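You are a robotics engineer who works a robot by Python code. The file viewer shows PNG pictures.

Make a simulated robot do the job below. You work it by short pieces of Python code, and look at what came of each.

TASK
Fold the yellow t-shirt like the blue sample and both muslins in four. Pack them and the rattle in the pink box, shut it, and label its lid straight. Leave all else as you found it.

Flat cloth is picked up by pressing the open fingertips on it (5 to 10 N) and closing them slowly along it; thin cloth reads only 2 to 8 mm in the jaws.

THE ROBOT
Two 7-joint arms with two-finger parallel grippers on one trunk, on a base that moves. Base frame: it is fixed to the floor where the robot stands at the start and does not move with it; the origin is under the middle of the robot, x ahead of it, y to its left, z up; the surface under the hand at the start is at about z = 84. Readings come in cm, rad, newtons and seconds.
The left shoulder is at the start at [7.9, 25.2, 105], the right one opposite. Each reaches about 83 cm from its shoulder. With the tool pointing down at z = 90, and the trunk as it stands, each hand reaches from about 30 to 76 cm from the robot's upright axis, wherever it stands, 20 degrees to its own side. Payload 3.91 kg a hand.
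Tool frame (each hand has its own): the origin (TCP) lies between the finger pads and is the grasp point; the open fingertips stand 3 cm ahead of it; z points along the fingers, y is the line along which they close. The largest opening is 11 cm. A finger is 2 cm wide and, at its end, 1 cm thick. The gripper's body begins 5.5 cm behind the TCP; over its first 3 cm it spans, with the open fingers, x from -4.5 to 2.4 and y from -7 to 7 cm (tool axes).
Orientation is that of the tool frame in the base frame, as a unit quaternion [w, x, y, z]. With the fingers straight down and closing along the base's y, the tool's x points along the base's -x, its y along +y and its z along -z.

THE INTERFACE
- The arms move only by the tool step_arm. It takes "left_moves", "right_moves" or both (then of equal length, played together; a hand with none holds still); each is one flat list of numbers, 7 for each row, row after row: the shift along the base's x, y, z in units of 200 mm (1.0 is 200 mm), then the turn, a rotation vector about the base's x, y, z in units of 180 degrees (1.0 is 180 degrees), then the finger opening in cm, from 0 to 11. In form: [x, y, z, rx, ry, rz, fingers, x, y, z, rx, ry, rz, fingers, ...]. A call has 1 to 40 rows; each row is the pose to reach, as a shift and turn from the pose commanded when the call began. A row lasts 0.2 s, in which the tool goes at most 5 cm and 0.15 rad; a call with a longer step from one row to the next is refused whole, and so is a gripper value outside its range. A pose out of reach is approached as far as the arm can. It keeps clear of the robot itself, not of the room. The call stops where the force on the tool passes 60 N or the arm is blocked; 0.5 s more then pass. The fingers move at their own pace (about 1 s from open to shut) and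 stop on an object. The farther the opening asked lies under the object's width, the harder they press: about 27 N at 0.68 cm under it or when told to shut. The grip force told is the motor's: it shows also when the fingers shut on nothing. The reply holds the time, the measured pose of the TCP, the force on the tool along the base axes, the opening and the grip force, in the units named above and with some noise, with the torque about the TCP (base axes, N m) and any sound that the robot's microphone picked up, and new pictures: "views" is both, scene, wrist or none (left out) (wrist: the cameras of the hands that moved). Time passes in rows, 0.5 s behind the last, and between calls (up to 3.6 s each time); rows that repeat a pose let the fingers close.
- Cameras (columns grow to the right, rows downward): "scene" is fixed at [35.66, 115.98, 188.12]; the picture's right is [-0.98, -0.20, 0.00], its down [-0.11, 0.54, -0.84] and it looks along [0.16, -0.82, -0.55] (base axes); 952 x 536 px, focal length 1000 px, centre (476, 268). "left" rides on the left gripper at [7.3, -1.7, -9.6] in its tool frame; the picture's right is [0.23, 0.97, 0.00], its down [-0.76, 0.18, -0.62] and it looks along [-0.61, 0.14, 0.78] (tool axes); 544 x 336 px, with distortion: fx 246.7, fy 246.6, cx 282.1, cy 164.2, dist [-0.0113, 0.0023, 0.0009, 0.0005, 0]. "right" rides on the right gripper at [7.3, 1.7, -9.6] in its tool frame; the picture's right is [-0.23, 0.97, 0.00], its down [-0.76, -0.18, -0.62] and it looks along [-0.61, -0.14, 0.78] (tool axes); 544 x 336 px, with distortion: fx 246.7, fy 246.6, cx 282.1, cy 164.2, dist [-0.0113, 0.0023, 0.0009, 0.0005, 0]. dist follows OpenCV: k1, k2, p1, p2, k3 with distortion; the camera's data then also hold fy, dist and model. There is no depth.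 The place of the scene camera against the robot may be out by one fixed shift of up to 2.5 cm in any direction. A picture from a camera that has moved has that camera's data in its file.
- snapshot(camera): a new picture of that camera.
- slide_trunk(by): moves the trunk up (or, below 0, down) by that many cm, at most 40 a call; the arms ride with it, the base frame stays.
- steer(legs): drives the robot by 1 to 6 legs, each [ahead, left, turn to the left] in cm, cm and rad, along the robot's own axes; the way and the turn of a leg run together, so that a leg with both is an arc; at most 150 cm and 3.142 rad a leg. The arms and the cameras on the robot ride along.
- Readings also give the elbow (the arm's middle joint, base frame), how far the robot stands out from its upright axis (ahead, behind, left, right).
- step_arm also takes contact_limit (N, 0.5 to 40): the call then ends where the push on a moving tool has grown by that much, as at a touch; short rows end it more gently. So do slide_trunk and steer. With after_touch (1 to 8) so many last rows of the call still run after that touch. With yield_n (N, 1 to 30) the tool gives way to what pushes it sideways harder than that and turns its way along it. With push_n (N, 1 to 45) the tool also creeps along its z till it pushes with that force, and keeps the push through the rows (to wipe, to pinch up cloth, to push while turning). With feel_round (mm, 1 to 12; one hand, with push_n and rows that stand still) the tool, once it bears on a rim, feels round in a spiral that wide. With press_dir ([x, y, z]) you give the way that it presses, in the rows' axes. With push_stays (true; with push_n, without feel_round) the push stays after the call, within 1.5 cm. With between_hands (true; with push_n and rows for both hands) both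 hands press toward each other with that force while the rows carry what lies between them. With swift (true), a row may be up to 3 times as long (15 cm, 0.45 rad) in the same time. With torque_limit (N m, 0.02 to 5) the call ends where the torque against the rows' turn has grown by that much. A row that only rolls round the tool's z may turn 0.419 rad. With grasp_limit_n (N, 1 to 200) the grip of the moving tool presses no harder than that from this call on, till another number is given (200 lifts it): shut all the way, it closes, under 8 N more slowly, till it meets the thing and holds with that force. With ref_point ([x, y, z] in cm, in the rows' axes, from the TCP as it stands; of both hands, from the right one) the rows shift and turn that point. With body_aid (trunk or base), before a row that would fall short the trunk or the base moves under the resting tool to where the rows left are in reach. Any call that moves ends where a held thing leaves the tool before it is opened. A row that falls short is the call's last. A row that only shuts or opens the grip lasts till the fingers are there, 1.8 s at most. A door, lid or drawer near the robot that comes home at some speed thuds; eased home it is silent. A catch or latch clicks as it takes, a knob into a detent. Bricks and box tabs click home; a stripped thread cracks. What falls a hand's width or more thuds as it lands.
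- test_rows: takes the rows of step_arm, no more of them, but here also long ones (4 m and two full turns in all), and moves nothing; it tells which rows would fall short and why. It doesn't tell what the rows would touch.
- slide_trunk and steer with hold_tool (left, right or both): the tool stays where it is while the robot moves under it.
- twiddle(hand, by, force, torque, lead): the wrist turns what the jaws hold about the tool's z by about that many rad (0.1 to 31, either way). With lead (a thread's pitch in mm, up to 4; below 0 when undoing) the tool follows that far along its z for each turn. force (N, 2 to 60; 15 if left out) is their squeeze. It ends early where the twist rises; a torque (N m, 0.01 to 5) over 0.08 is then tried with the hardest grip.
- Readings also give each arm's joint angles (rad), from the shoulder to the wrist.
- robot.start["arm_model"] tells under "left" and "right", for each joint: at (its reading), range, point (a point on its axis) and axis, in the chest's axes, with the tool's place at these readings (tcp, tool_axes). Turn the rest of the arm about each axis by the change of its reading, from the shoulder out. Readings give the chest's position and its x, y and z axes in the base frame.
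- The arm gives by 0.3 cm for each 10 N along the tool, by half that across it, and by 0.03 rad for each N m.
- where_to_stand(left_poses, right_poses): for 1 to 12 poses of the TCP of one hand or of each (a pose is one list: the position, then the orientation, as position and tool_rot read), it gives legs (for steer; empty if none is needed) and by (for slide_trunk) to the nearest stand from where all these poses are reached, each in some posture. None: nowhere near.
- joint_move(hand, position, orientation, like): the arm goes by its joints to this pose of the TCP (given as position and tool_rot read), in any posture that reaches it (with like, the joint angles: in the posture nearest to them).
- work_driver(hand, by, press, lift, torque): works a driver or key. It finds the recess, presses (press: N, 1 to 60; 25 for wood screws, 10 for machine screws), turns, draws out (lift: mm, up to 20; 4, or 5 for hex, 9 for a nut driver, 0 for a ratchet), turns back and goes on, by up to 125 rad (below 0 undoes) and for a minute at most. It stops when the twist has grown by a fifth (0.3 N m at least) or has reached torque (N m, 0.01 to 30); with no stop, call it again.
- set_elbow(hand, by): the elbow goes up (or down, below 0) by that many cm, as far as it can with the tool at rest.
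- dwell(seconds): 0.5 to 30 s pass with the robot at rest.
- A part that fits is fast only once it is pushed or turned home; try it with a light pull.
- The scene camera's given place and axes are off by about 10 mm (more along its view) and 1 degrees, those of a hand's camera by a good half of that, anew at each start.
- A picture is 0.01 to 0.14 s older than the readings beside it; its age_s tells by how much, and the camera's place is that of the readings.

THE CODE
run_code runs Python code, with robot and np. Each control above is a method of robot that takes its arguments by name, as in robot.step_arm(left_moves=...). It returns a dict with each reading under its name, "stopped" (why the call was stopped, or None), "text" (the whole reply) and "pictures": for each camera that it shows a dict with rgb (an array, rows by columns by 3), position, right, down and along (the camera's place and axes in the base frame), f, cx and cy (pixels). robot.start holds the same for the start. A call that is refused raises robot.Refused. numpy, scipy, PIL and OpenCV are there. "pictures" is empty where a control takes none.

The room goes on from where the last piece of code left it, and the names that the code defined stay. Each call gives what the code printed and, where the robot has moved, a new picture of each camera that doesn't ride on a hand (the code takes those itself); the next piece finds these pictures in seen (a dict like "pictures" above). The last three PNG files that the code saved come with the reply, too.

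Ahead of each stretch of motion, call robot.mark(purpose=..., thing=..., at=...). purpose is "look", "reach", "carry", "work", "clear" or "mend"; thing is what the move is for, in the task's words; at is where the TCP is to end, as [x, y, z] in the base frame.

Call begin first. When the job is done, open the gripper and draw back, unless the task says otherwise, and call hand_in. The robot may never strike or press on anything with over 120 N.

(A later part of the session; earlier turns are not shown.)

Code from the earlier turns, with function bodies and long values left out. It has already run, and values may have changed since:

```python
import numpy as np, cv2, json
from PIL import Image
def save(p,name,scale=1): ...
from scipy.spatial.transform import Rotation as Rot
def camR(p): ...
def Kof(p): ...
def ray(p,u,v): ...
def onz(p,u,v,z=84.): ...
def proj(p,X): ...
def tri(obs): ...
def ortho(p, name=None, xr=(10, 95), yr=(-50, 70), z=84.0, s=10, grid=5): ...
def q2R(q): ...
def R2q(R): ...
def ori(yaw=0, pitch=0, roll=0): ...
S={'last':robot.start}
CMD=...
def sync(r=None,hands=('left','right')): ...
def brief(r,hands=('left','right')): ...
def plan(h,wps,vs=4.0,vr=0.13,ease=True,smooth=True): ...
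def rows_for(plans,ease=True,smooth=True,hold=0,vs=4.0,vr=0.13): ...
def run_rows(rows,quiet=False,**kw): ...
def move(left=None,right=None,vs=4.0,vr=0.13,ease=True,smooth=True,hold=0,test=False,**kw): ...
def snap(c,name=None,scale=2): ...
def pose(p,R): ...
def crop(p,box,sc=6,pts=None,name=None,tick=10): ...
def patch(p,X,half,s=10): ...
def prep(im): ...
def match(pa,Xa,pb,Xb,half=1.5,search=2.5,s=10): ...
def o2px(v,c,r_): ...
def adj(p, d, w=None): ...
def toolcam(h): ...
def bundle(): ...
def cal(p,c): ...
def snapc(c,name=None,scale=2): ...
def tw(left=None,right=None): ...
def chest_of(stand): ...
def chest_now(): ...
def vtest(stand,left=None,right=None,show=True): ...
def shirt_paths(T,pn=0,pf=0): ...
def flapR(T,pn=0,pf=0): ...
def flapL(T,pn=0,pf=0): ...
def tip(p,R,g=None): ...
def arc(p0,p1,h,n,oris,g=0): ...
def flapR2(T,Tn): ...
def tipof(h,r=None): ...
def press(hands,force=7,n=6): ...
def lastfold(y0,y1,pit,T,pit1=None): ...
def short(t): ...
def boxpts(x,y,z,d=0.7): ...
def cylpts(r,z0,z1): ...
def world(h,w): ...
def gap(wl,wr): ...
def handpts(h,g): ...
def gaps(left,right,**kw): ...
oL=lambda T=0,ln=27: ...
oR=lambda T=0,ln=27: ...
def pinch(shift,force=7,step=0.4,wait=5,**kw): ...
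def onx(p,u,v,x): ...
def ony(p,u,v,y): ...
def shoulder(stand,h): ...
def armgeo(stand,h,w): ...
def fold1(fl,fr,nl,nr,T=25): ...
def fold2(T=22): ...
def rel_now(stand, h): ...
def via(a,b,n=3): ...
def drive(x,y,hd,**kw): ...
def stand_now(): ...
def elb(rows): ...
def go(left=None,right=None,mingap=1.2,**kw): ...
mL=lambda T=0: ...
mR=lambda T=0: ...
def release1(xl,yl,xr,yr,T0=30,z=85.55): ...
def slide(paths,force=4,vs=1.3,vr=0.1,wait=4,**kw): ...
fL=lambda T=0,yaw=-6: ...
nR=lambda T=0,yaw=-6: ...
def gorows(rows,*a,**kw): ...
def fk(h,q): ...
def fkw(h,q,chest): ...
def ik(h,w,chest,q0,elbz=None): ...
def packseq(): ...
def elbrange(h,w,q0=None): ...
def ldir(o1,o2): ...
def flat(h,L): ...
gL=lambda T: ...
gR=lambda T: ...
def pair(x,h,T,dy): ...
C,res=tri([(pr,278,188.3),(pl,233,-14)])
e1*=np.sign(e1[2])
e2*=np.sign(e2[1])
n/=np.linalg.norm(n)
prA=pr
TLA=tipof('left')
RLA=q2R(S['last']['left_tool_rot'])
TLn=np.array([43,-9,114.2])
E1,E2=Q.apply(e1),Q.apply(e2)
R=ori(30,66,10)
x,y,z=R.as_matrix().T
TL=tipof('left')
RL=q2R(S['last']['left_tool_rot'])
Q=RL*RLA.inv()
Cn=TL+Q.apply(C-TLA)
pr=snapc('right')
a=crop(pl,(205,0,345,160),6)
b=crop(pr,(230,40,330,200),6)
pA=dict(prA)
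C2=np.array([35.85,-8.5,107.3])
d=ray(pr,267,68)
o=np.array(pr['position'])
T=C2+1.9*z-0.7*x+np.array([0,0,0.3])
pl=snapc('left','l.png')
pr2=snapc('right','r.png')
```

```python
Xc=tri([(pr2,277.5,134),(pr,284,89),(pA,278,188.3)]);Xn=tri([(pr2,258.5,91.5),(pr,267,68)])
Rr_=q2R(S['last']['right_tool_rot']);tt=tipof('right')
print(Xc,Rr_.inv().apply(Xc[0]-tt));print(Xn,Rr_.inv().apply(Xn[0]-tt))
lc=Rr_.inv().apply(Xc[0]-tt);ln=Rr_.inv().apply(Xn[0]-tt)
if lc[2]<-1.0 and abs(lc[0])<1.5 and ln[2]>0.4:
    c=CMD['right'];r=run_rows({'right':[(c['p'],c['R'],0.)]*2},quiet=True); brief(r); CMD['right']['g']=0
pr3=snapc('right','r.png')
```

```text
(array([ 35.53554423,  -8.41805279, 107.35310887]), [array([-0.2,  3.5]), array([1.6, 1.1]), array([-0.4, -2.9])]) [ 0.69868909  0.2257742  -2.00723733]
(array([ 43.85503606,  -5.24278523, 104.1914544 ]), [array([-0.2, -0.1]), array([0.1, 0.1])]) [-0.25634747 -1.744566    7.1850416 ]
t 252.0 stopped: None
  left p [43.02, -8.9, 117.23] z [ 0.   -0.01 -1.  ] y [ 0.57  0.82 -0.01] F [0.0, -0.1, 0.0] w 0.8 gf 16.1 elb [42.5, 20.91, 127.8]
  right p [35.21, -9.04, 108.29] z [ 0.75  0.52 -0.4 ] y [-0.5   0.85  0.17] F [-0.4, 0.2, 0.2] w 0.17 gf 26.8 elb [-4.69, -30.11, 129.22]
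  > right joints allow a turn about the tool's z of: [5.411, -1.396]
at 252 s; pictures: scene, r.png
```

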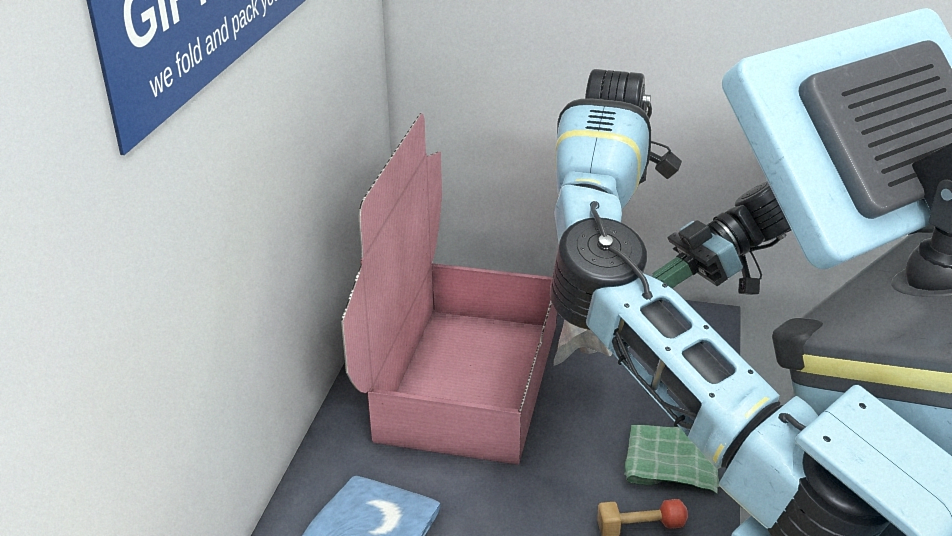

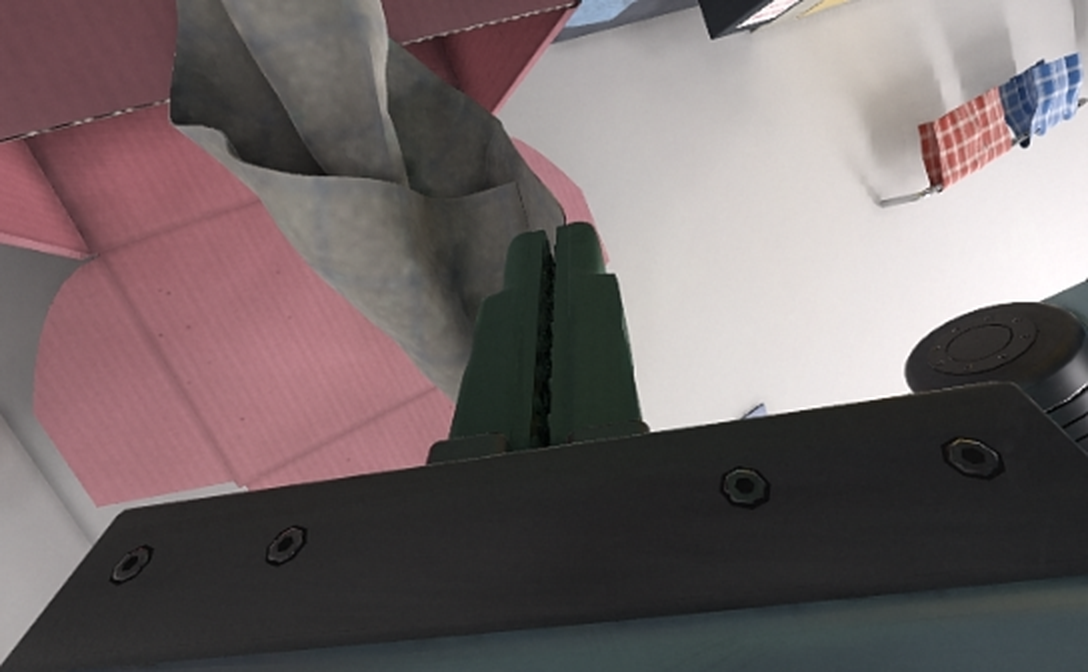

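```python
L=[tip((43.5,-8.5,116.5),ori(-37),0),tip((44,-7.5,117),ori(-37),3),tip((43.5,3,116),ori(-15,-8),3.4),tip((41,8,110),ori(30,-28),3.4),tip((38,5,104),ori(72,-52),3.4)]
Rr=[tip((37.5,-11.5,114.5),ori(28,52,6),0),tip((37.3,-12.5,116.5),ori(27,45,4),0),tip((37.5,-13.5,119.5),ori(25,28),0),tip((38,-13.5,121),ori(22,14),0),tip((38,-13,121),ori(22,8),0)]
rows=rows_for({'left':plan('left',L,3,0.135),'right':plan('right',Rr,3,0.135)})
print([round(g,1) for p,R,g in rows['left']])
print([round(float(np.linalg.norm(a[0]+3*a[1].apply([0,0,1])-b[0]-3*b[1].apply([0,0,1]))),1) for a,b in zip(rows['left'],rows['right'])])
gorows(rows,dry=True);print(elbrange('left',L[-1]))
```

```text
[np.float64(0.0), np.float64(0.0), np.float64(0.0), np.float64(2.0), np.float64(3.1), np.float64(3.2), np.float64(3.3), np.float64(3.4), np.float64(3.4), np.float64(3.4), np.float64(3.4), np.float64(3.4), np.float64(3.4), np.float64(3.4), np.float64(3.4), np.float64(3.4), np.float64(3.4), np.float64(3.4), np.float64(3.4), np.float64(3.4), np.float64(3.4)]
[8.3, 7.1, 6.9, 7.9, 9.5, 12.5, 15.9, 18.1, 19.5, 20.8, 22.0, 23.0, 23.8, 24.3, 24.4, 24.5, 24.6, 24.7, 24.8, 24.8, 24.8]
21 rows, gap 4.8, elbow bound -32.5, right: row 3, 4, 5, 6, 7, 8, 9, 10, 11, 12, 13, 14, 15, 16, 17, 18, 19, 20, 21 (row 3: joint 3, 5 at its end; short by 0.7 cm and 0.017 rad; the last pose is in reach with the trunk moved by -5.0 cm; with body_aid the robot looks for a place from which the rows are in reach)
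NOT MOVED
(array([ 46.6,  45.8, 136.3]), np.float64(0.01), array([ 2.75,  0.66, -2.57,  2.28,  0.6 ,  0.05, -1.94]))
at 252 s; pictures: scene
```

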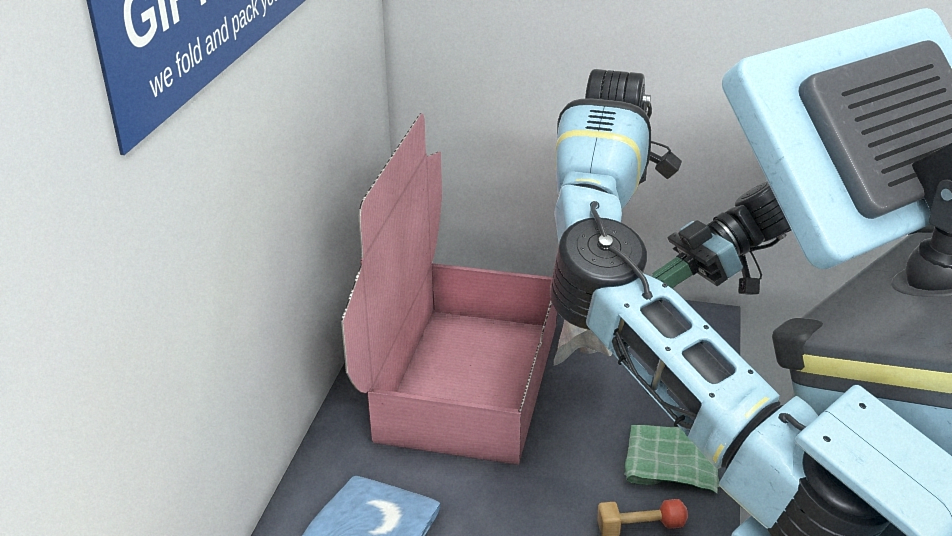

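```python
L=[tip((43.5,-8.5,116),ori(-37),0),tip((44,-7.5,116.5),ori(-37),3),tip((43.5,3,116),ori(-15,-8),3.4),tip((41,8,110),ori(30,-28),3.4),tip((38,5,104),ori(72,-52),3.4)]
for ys in[(15,8,5,8,12),(10,0,0,5,10),(5,-5,-5,0,10)]:
    Rr=[tip((37.5,-11,112),ori(ys[0],52,4),0),tip((37.3,-12.5,115.5),ori(ys[1],40,0),0),tip((37.5,-13.5,119.5),ori(ys[2],25),0),tip((38,-13.5,121),ori(ys[3],14),0),tip((38,-13,121),ori(ys[4],8),0)]
    rows=rows_for({'left':plan('left',L,3,0.135),'right':plan('right',Rr,3,0.135)})
    print([(round(float(a[2]),1),round(float(np.linalg.norm(a[0]+3*a[1].apply([0,0,1])-b[0]-3*b[1].apply([0,0,1]))),1)) for a,b in zip(rows['left'],rows['right'])][:9])
    gorows(rows,dry=True)
```

```text
[(0.0, 8.7), (0.0, 8.0), (0.0, 7.7), (1.3, 7.8), (2.9, 8.4), (3.1, 9.9), (3.2, 13.1), (3.3, 16.5), (3.4, 18.4)]
22 rows, gap 4.5, elbow bound -32.5, right: row 3, 4, 5, 6, 7, 8, 9, 10, 11, 12, 13, 14, 15, 16, 17, 18, 19, 20, 21, 22 (row 3: joint 3 at its end; short by 0.8 cm and 0.052 rad; the last pose is in reach with the trunk moved by -5.0 cm; with body_aid the robot looks for a place from which the rows are in reach)
NOT MOVED
[(0.0, 8.8), (0.0, 8.2), (0.0, 7.8), (0.4, 7.6), (1.8, 7.9), (3.0, 8.5), (3.1, 10.5), (3.2, 13.9), (3.4, 17.1)]
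23 rows, gap 4.1, elbow bound -32.5, every row is in reach
NOT MOVED
[(0.0, 8.8), (0.0, 8.3), (0.0, 7.9), (0.0, 7.6), (1.2, 7.8), (2.7, 8.3), (3.1, 9.5), (3.2, 12.6), (3.3, 16.1)]
23 rows, gap 3.4, elbow bound -32.5, every row is in reach
NOT MOVED
at 252 s; pictures: scene
```

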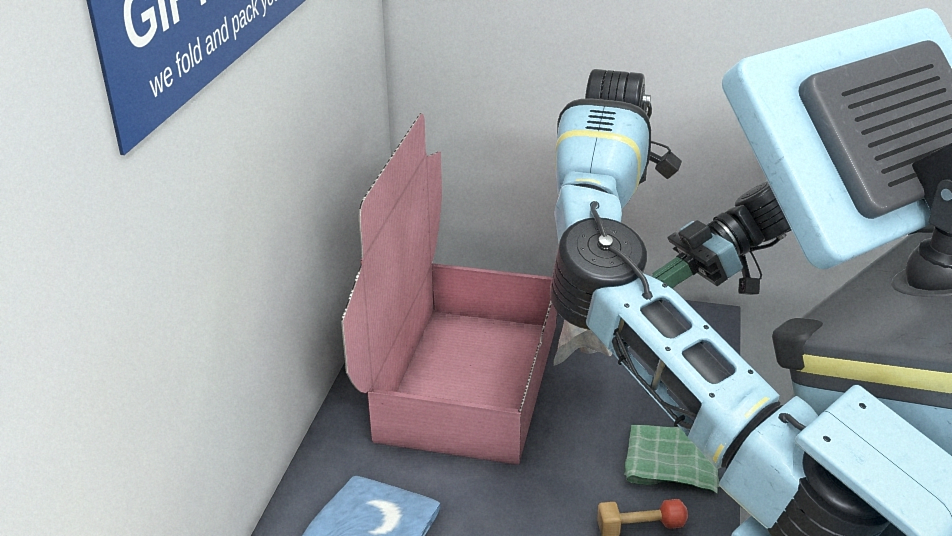

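```python
ys=(10,0,0,5,10)
Rr=[tip((37.5,-11,112),ori(ys[0],52,4),0),tip((37.3,-12.5,115.5),ori(ys[1],40,0),0),tip((37.5,-13.5,119.5),ori(ys[2],25),0),tip((38,-13.5,121),ori(ys[3],14),0),tip((38,-13,121),ori(ys[4],8),0)]
rows=rows_for({'left':plan('left',L,3,0.135),'right':plan('right',Rr,3,0.135)},hold=1)
rows['left']=[(p,R,0 if i<2 else max(g,3.0)) for i,(p,R,g) in enumerate(rows['left'])]
robot.mark(purpose='mend',thing='grey muslin',at=[37.6,-13,124])
gorows(rows,quiet=True);brief(S['last']);print(tipof('left'),tipof('right'))
ps=snapc('scene','s.png');pl=snapc('left','l.png'); pr=snapc('right','r.png')
```

```text
24 rows, gap 4.1, elbow bound -32.5, every row is in reach
t 257.3 stopped: None
  left p [38.75, 7.31, 105.51] z [-0.24 -0.75 -0.61] y [-0.95  0.3  -0.  ] F [0.2, -0.8, -0.2] w 3.3 gf 0.1 elb [50.61, 51.5, 120.1]
  right p [37.47, -13.09, 123.66] z [ 0.14  0.03 -0.99] y [-0.17  0.99  0.01] F [-0.2, 0.1, -0.2] w 0.17 gf 26.8 elb [5.91, -22.09, 136.0]
  > left joints allow a turn about the tool's z of: [2.967, -2.967]
  > right joints allow a turn about the tool's z of: [6.283, 0.0]
[ 38.03962704   5.04582676 103.67454643] [ 37.88266557 -13.00024107 120.68987366]
at 258 s; pictures: scene, s.png, l.png, r.png
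```

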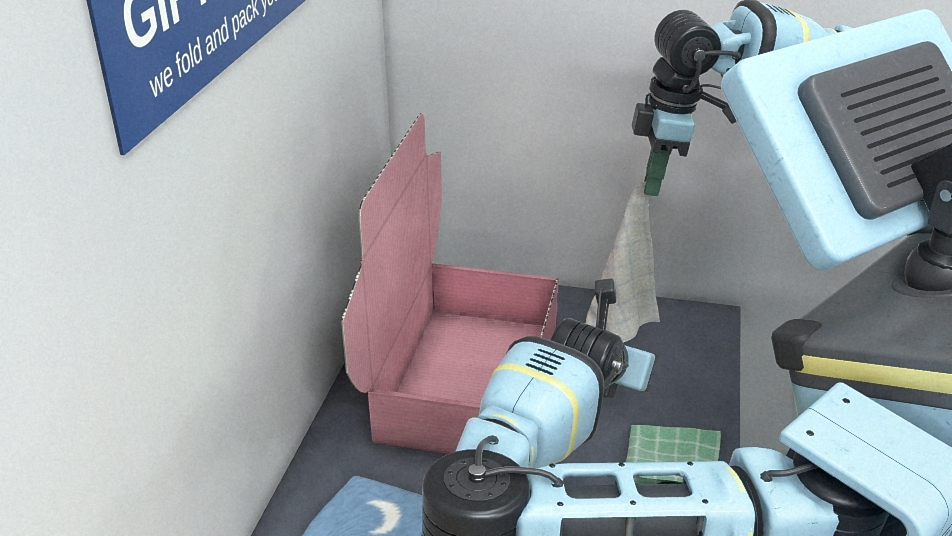

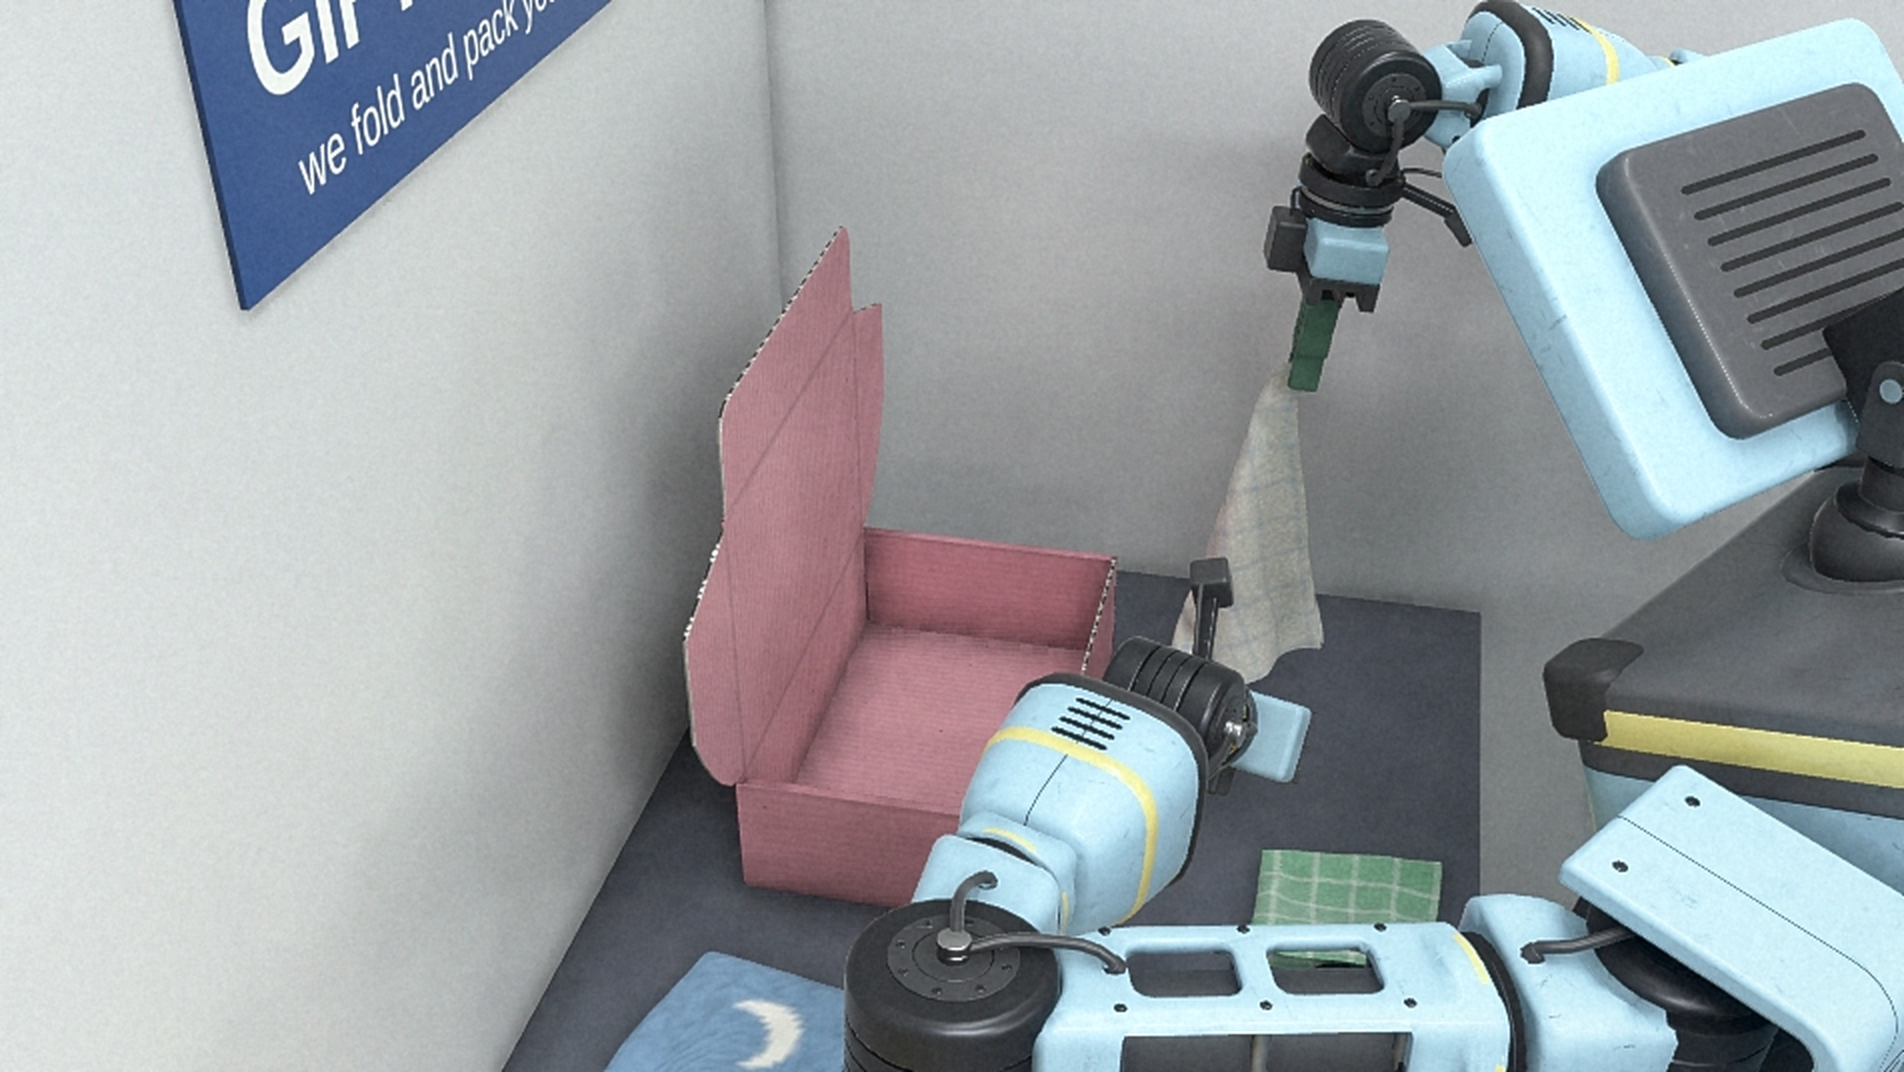

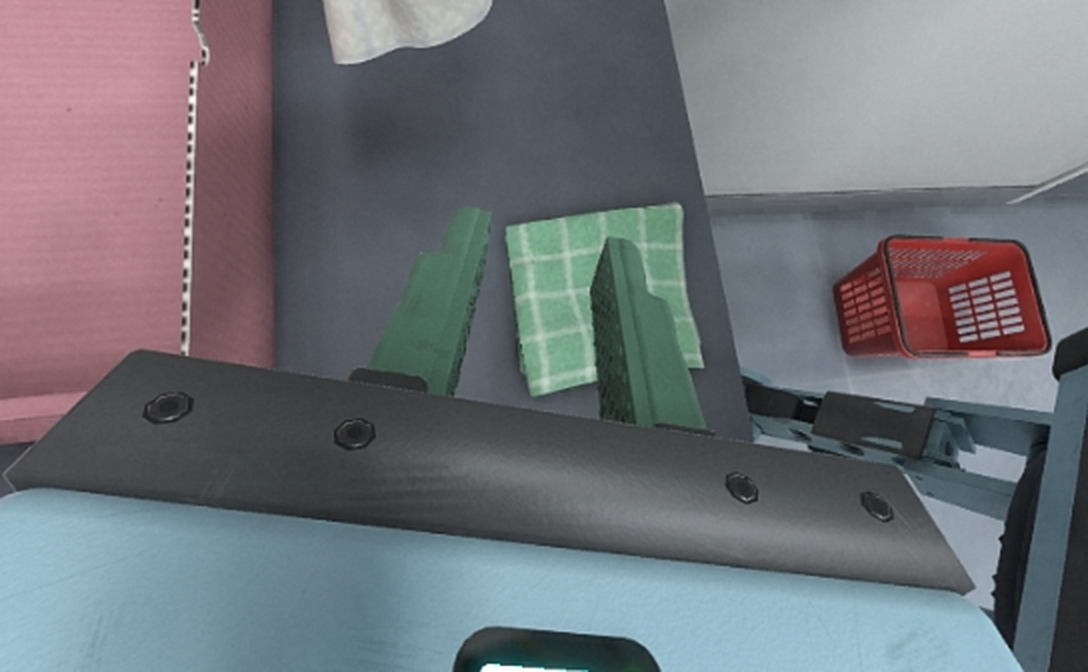

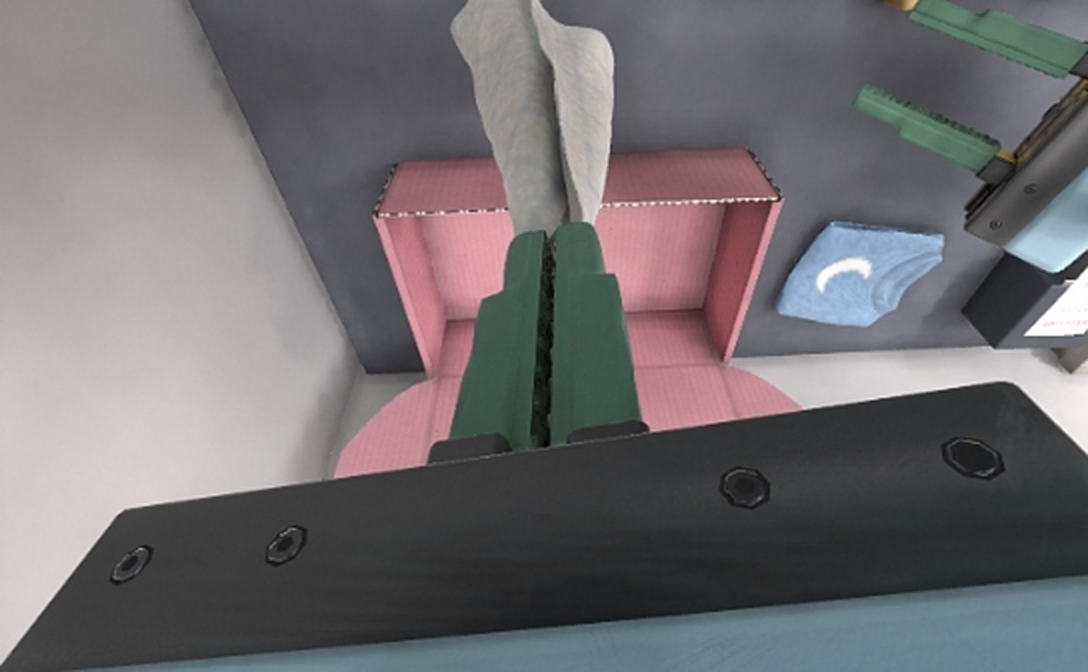

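```python
ps=snapc('scene');pl=snapc('left'); pr=snapc('right')
a=crop(pr,(205,0,345,140),6);b=crop(ps,(570,180,690,348),5);Image.fromarray(np.hstack([a,b])).save('c.png')
TR=tipof('right');d=ray(pr,226,15);o=np.array(pr['position'])
for t in range(26,40,2):
    X=o+d*t;print(t,np.round(X,1),round(np.linalg.norm(X-TR),1),np.round(proj(ps,X)[0]))
```

```text
26 [ 35.5 -17.2 106.8] 14.7 [658. 261.]
28 [ 36.  -17.6 104.9] 16.5 [654. 270.]
30 [ 36.5 -17.9 103. ] 18.4 [650. 279.]
32 [ 36.9 -18.3 101.1] 20.3 [646. 287.]
34 [ 37.4 -18.6  99.2] 22.2 [642. 296.]
36 [ 37.9 -19.   97.3] 24.2 [639. 304.]
38 [ 38.4 -19.3  95.4] 26.1 [635. 313.]
at 258 s; pictures: c.png
```

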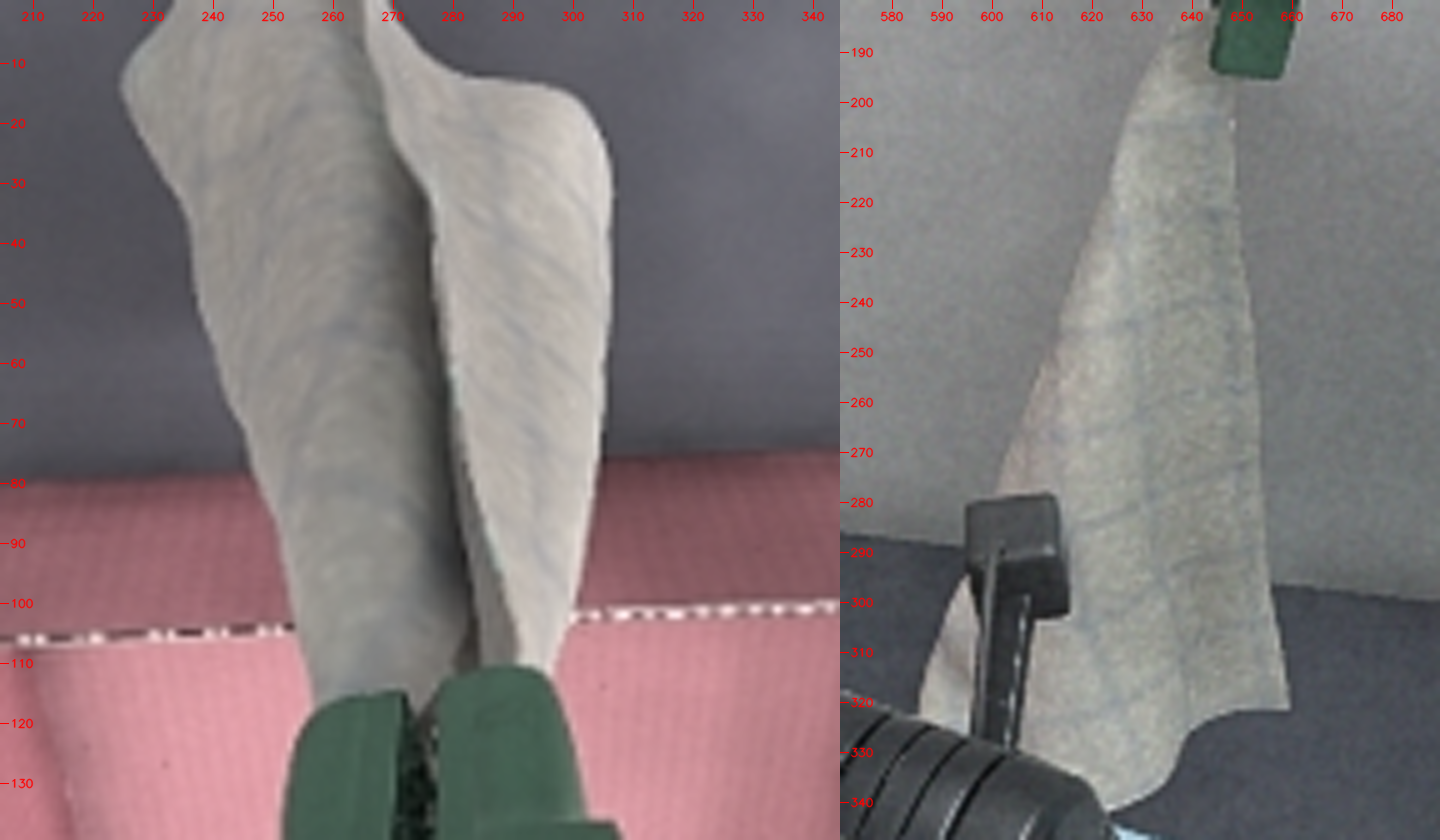

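```python
psA=ps;TRA=tipof('right');RRA=q2R(S['last']['right_tool_rot'])
L=[tip((39,-3,102.5),ori(80,-60),3.4)]
Rr=[tip((38,-13,121.5),ori(-72,4),0)]
robot.mark(purpose='mend',thing='grey muslin',at=[39.4,-0.4,104])
go(left=L,right=Rr,vr=0.12,hold=2,quiet=True);brief(S['last']);print(tipof('left'),tipof('right'))
ps=snapc('scene','s.png');pl=snapc('left','l.png'); pr=snapc('right','r.png')
```

```text
15 rows, gap 14.7, elbow bound -24.0, every row is in reach
t 261.1 stopped: None
  left p [39.45, -0.41, 103.67] z [-0.15 -0.85 -0.5 ] y [-0.99  0.16  0.01] F [0.2, -0.8, -0.5] w 3.3 gf 0.0 elb [51.7, 45.0, 116.12]
  right p [37.79, -12.89, 124.12] z [ 0.03 -0.06 -1.  ] y [0.95 0.31 0.01] F [-0.1, 0.1, 0.1] w 0.17 gf 26.8 elb [7.12, -17.59, 139.8]
  > left joints allow a turn about the tool's z of: [4.363, -3.491]
  > right joints allow a turn about the tool's z of: [2.793, -1.396]
[ 39.01382824  -2.97020743 102.16830359] [ 37.8856706  -13.08497427 121.12787163]
at 262 s; pictures: scene, s.png, l.png, r.png
```

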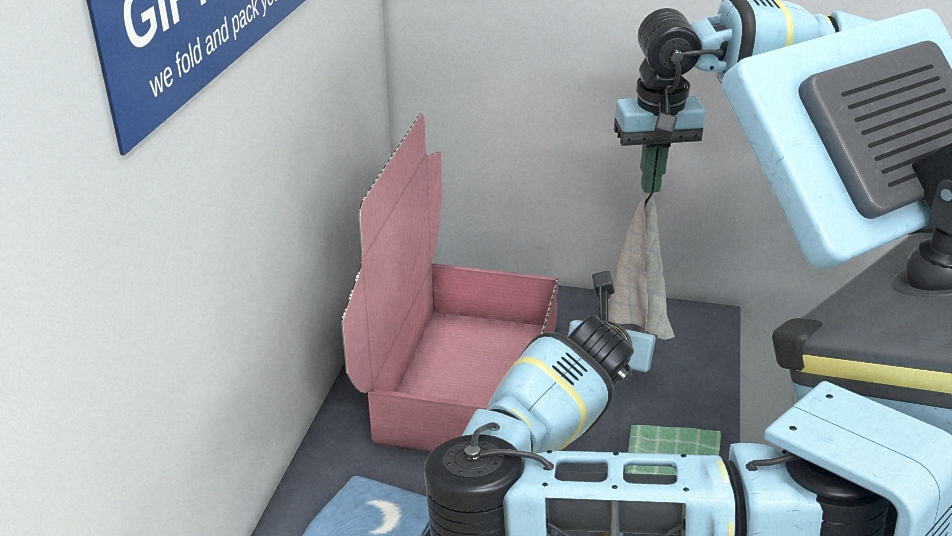

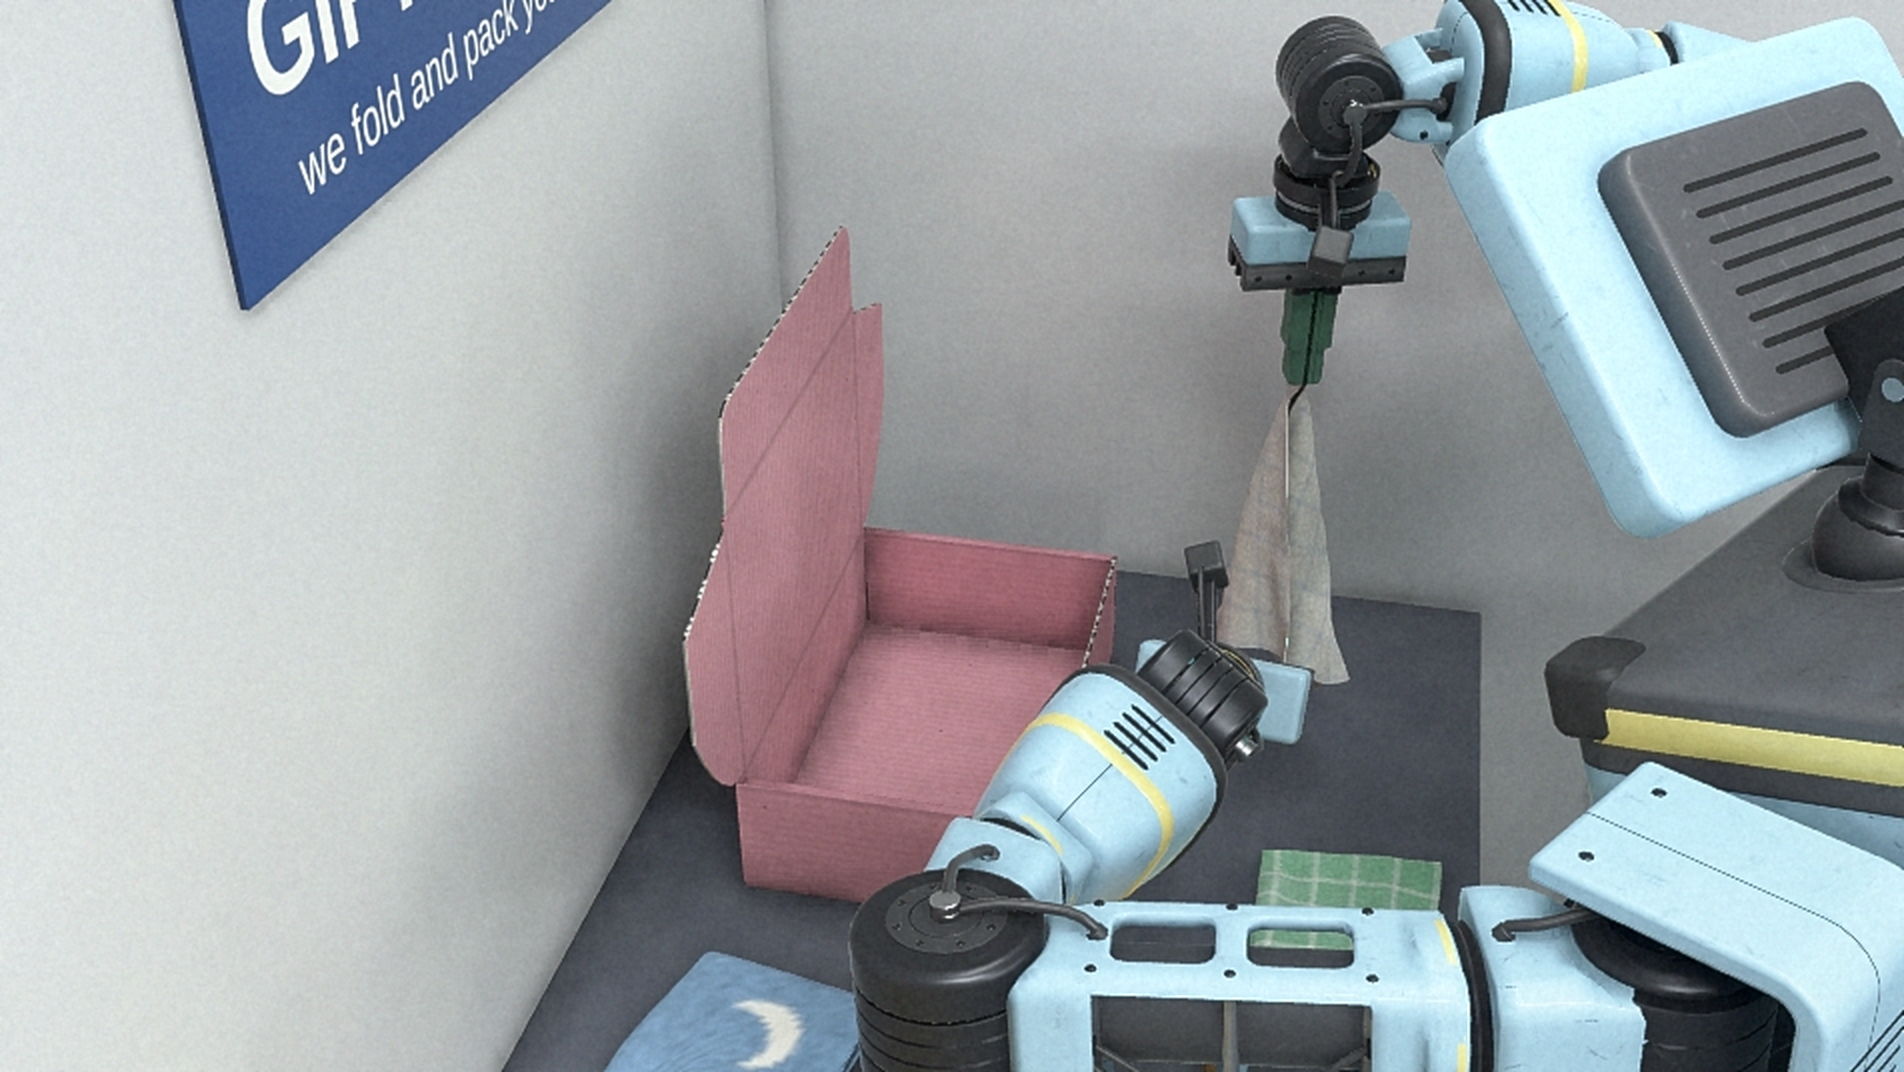

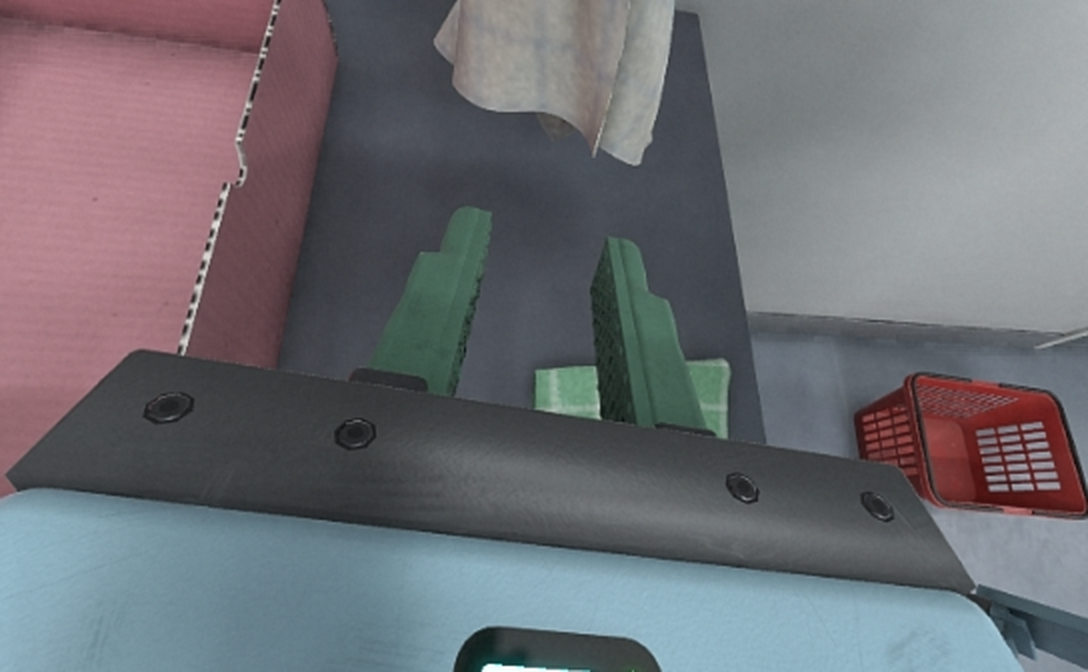

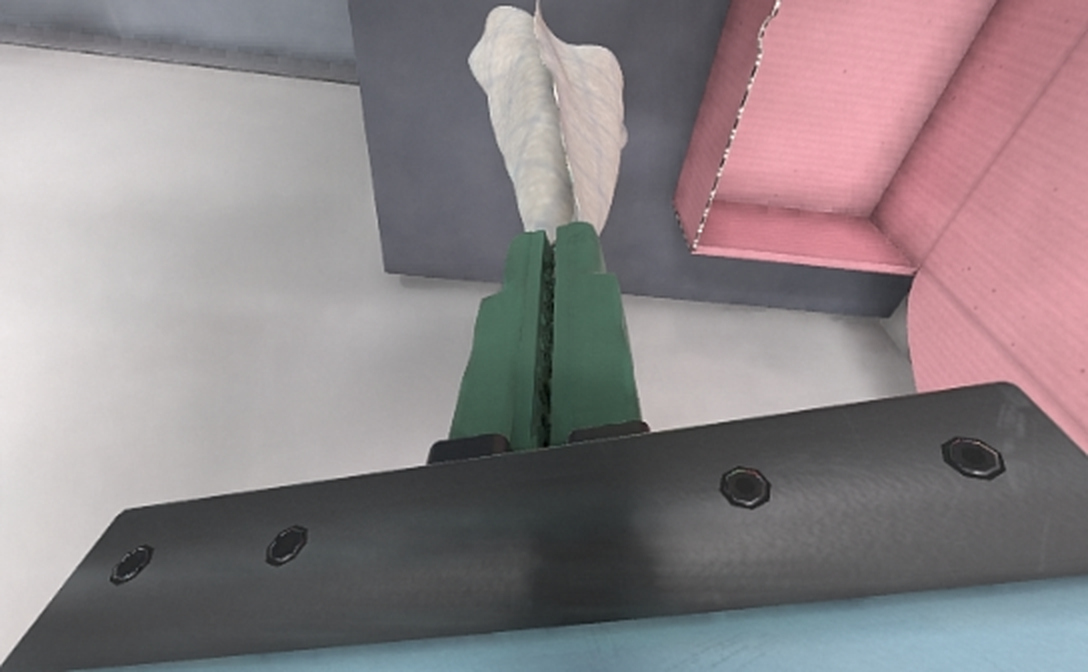

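```python
ps=snapc('scene');pl=snapc('left'); pr=snapc('right')
a=crop(ps,(625,170,685,240),13);b=crop(psA,(625,170,685,240),13);Image.fromarray(np.hstack([a,b])).save('c.png')
a=crop(pl,(205,0,345,100),7);b=crop(pr,(225,0,325,140),5);Image.fromarray(np.hstack([a,b])).save('d.png')
```

```text
at 262 s; pictures: c.png, d.png
```

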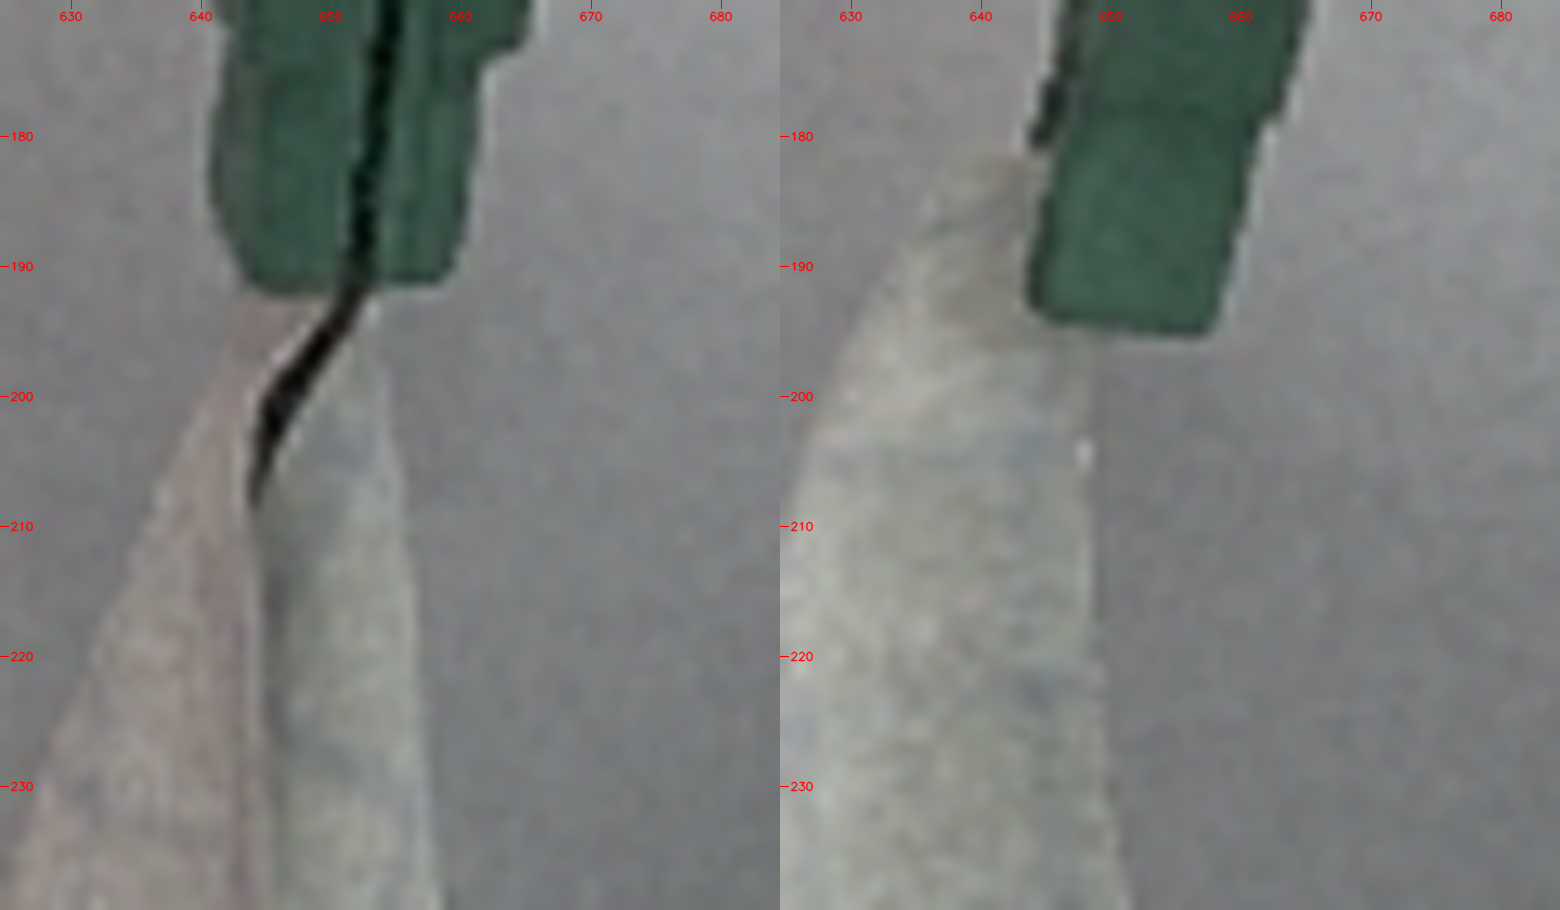

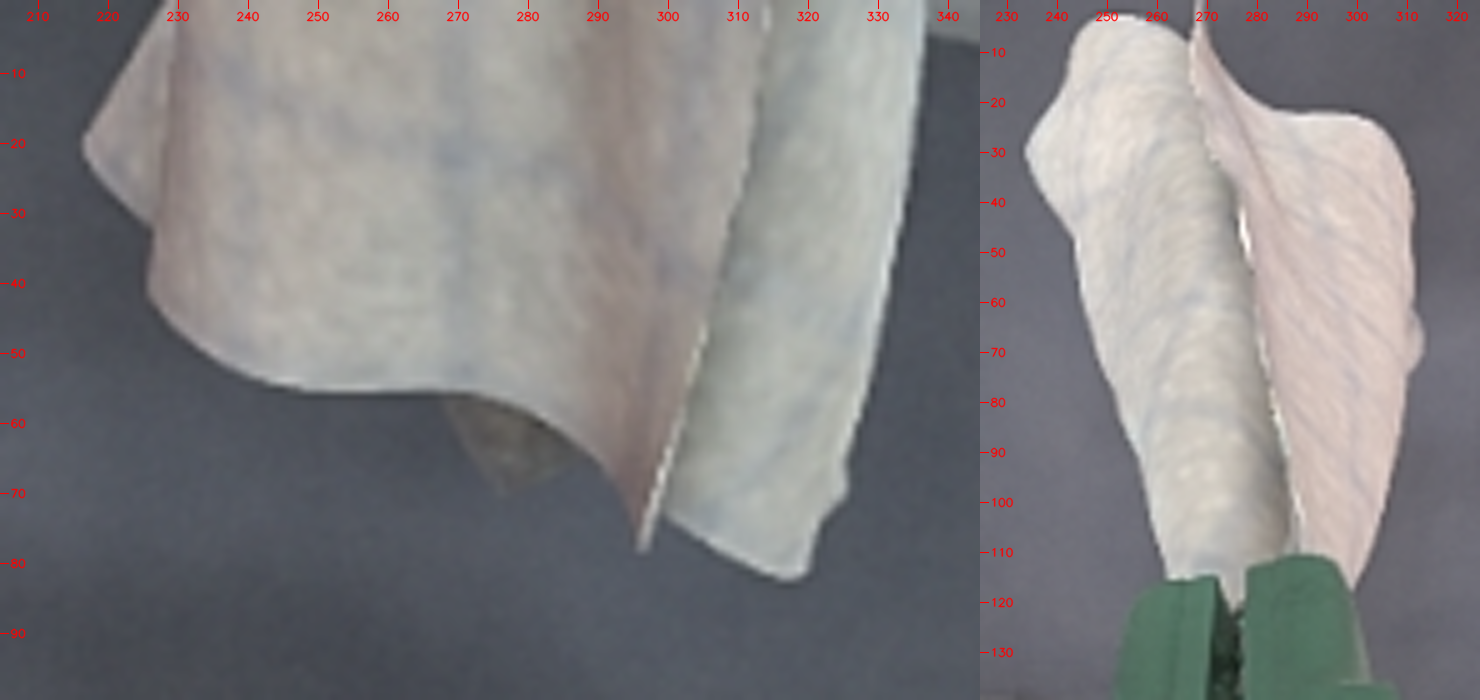

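```python
TR=tipof('right');RR=q2R(S['last']['right_tool_rot']);Q=RR*RRA.inv()
def moved(p,Q,T0,T1):
    q=dict(p);q['position']=T1+Q.apply(np.array(p['position'])-T0)
    for k in('right','down','along'):q[k]=Q.apply(np.array(p[k]))
    return q
sA=moved(psA,Q,TRA,TR)
X,res=tri([(pl,296.5,78),(sA,659.5,321.8)]);print(X,res,np.linalg.norm(X-TR),proj(ps,X),proj(pr,X))
print(tri([(pl,296.5,78),(sA,659.5,321.8),(pr,269,-6)]))
print('tip in scene',proj(ps,TR),proj(psA,TRA))
print('fold',tri([(pl,318,82),(pr,250,3)]),tri([(pl,325,70),(ps,674,340)]))
print('opp',[np.round(onz(pl,277,70,z),1) for z in(88,90,92)])
```

```text
[36.60931968 -8.54505165 99.44043649] [array([-3.4,  5.8]), array([-1.5, -3. ])] 22.194251777327267 [[644.39128725 332.28427519]] [[268.5753256  -17.41162313]]
(array([36.57721014, -8.97743499, 99.30057105]), [array([-3.8,  2.5]), array([-4.3, -3. ]), array([-0.9, -6.8])])
tip in scene [[648.36392391 189.58077196]] [[648.12027624 192.57980274]]
fold (array([ 34.0631491 , -10.69407077,  97.67026682]), [array([-4.5, -2.5]), array([-3.4, -2.6])]) (array([ 31.75658088, -14.00587407,  94.98208871]), [array([-2.3,  2.8]), array([ 1.4, -1.9])])
opp [array([ 35.2, -19.9,  88. ]), array([ 35.7, -18.1,  90. ]), array([ 36.1, -16.4,  92. ])]
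at 262 s; pictures: none, as the robot has not moved
```

```python
plA=pl;C=np.array([36.6,-8.8,99.4])
R=ori(100,-72);x,y,z=R.as_matrix().T
robot.mark(purpose='mend',thing='grey muslin',at=[float(v) for v in C-z])
go(left=[tip(C-2.2*z+0.7*x+[0.3,0,0.3],R,3.0)],vs=2.2,vr=0.12,quiet=True);brief(S['last'],['left'])
pl=snapc('left','l.png');print(proj(pl,C),tipof('left'));crop(pl,(205,0,345,170),6,name='c.png');
```

```text
5 rows, gap 14.7, elbow bound -21.7, every row is in reach
t 263.7 stopped: stopped in row 5 (left hand): the arm was blocked; the commanded pose is now the measured one
  left p [36.11, -4.31, 102.76] z [ 0.17 -0.94 -0.3 ] y [-0.98 -0.17 -0.02] F [0.1, -0.9, -1.0] w 3.0 gf 0.1 elb [36.01, 38.53, 90.29]
  > left joints allow a turn about the tool's z of: [3.316, -1.222]
  > the left forearm leant on something, up to 121 N
  > stops so far: 1
  > stopped in row 5 (left hand): the arm was blocked; the commanded pose is now the measured one
[[272.33741637 134.86067259]] [ 36.62709895  -7.12297315 101.85457704]
at 264 s; pictures: scene, l.png, c.png
```

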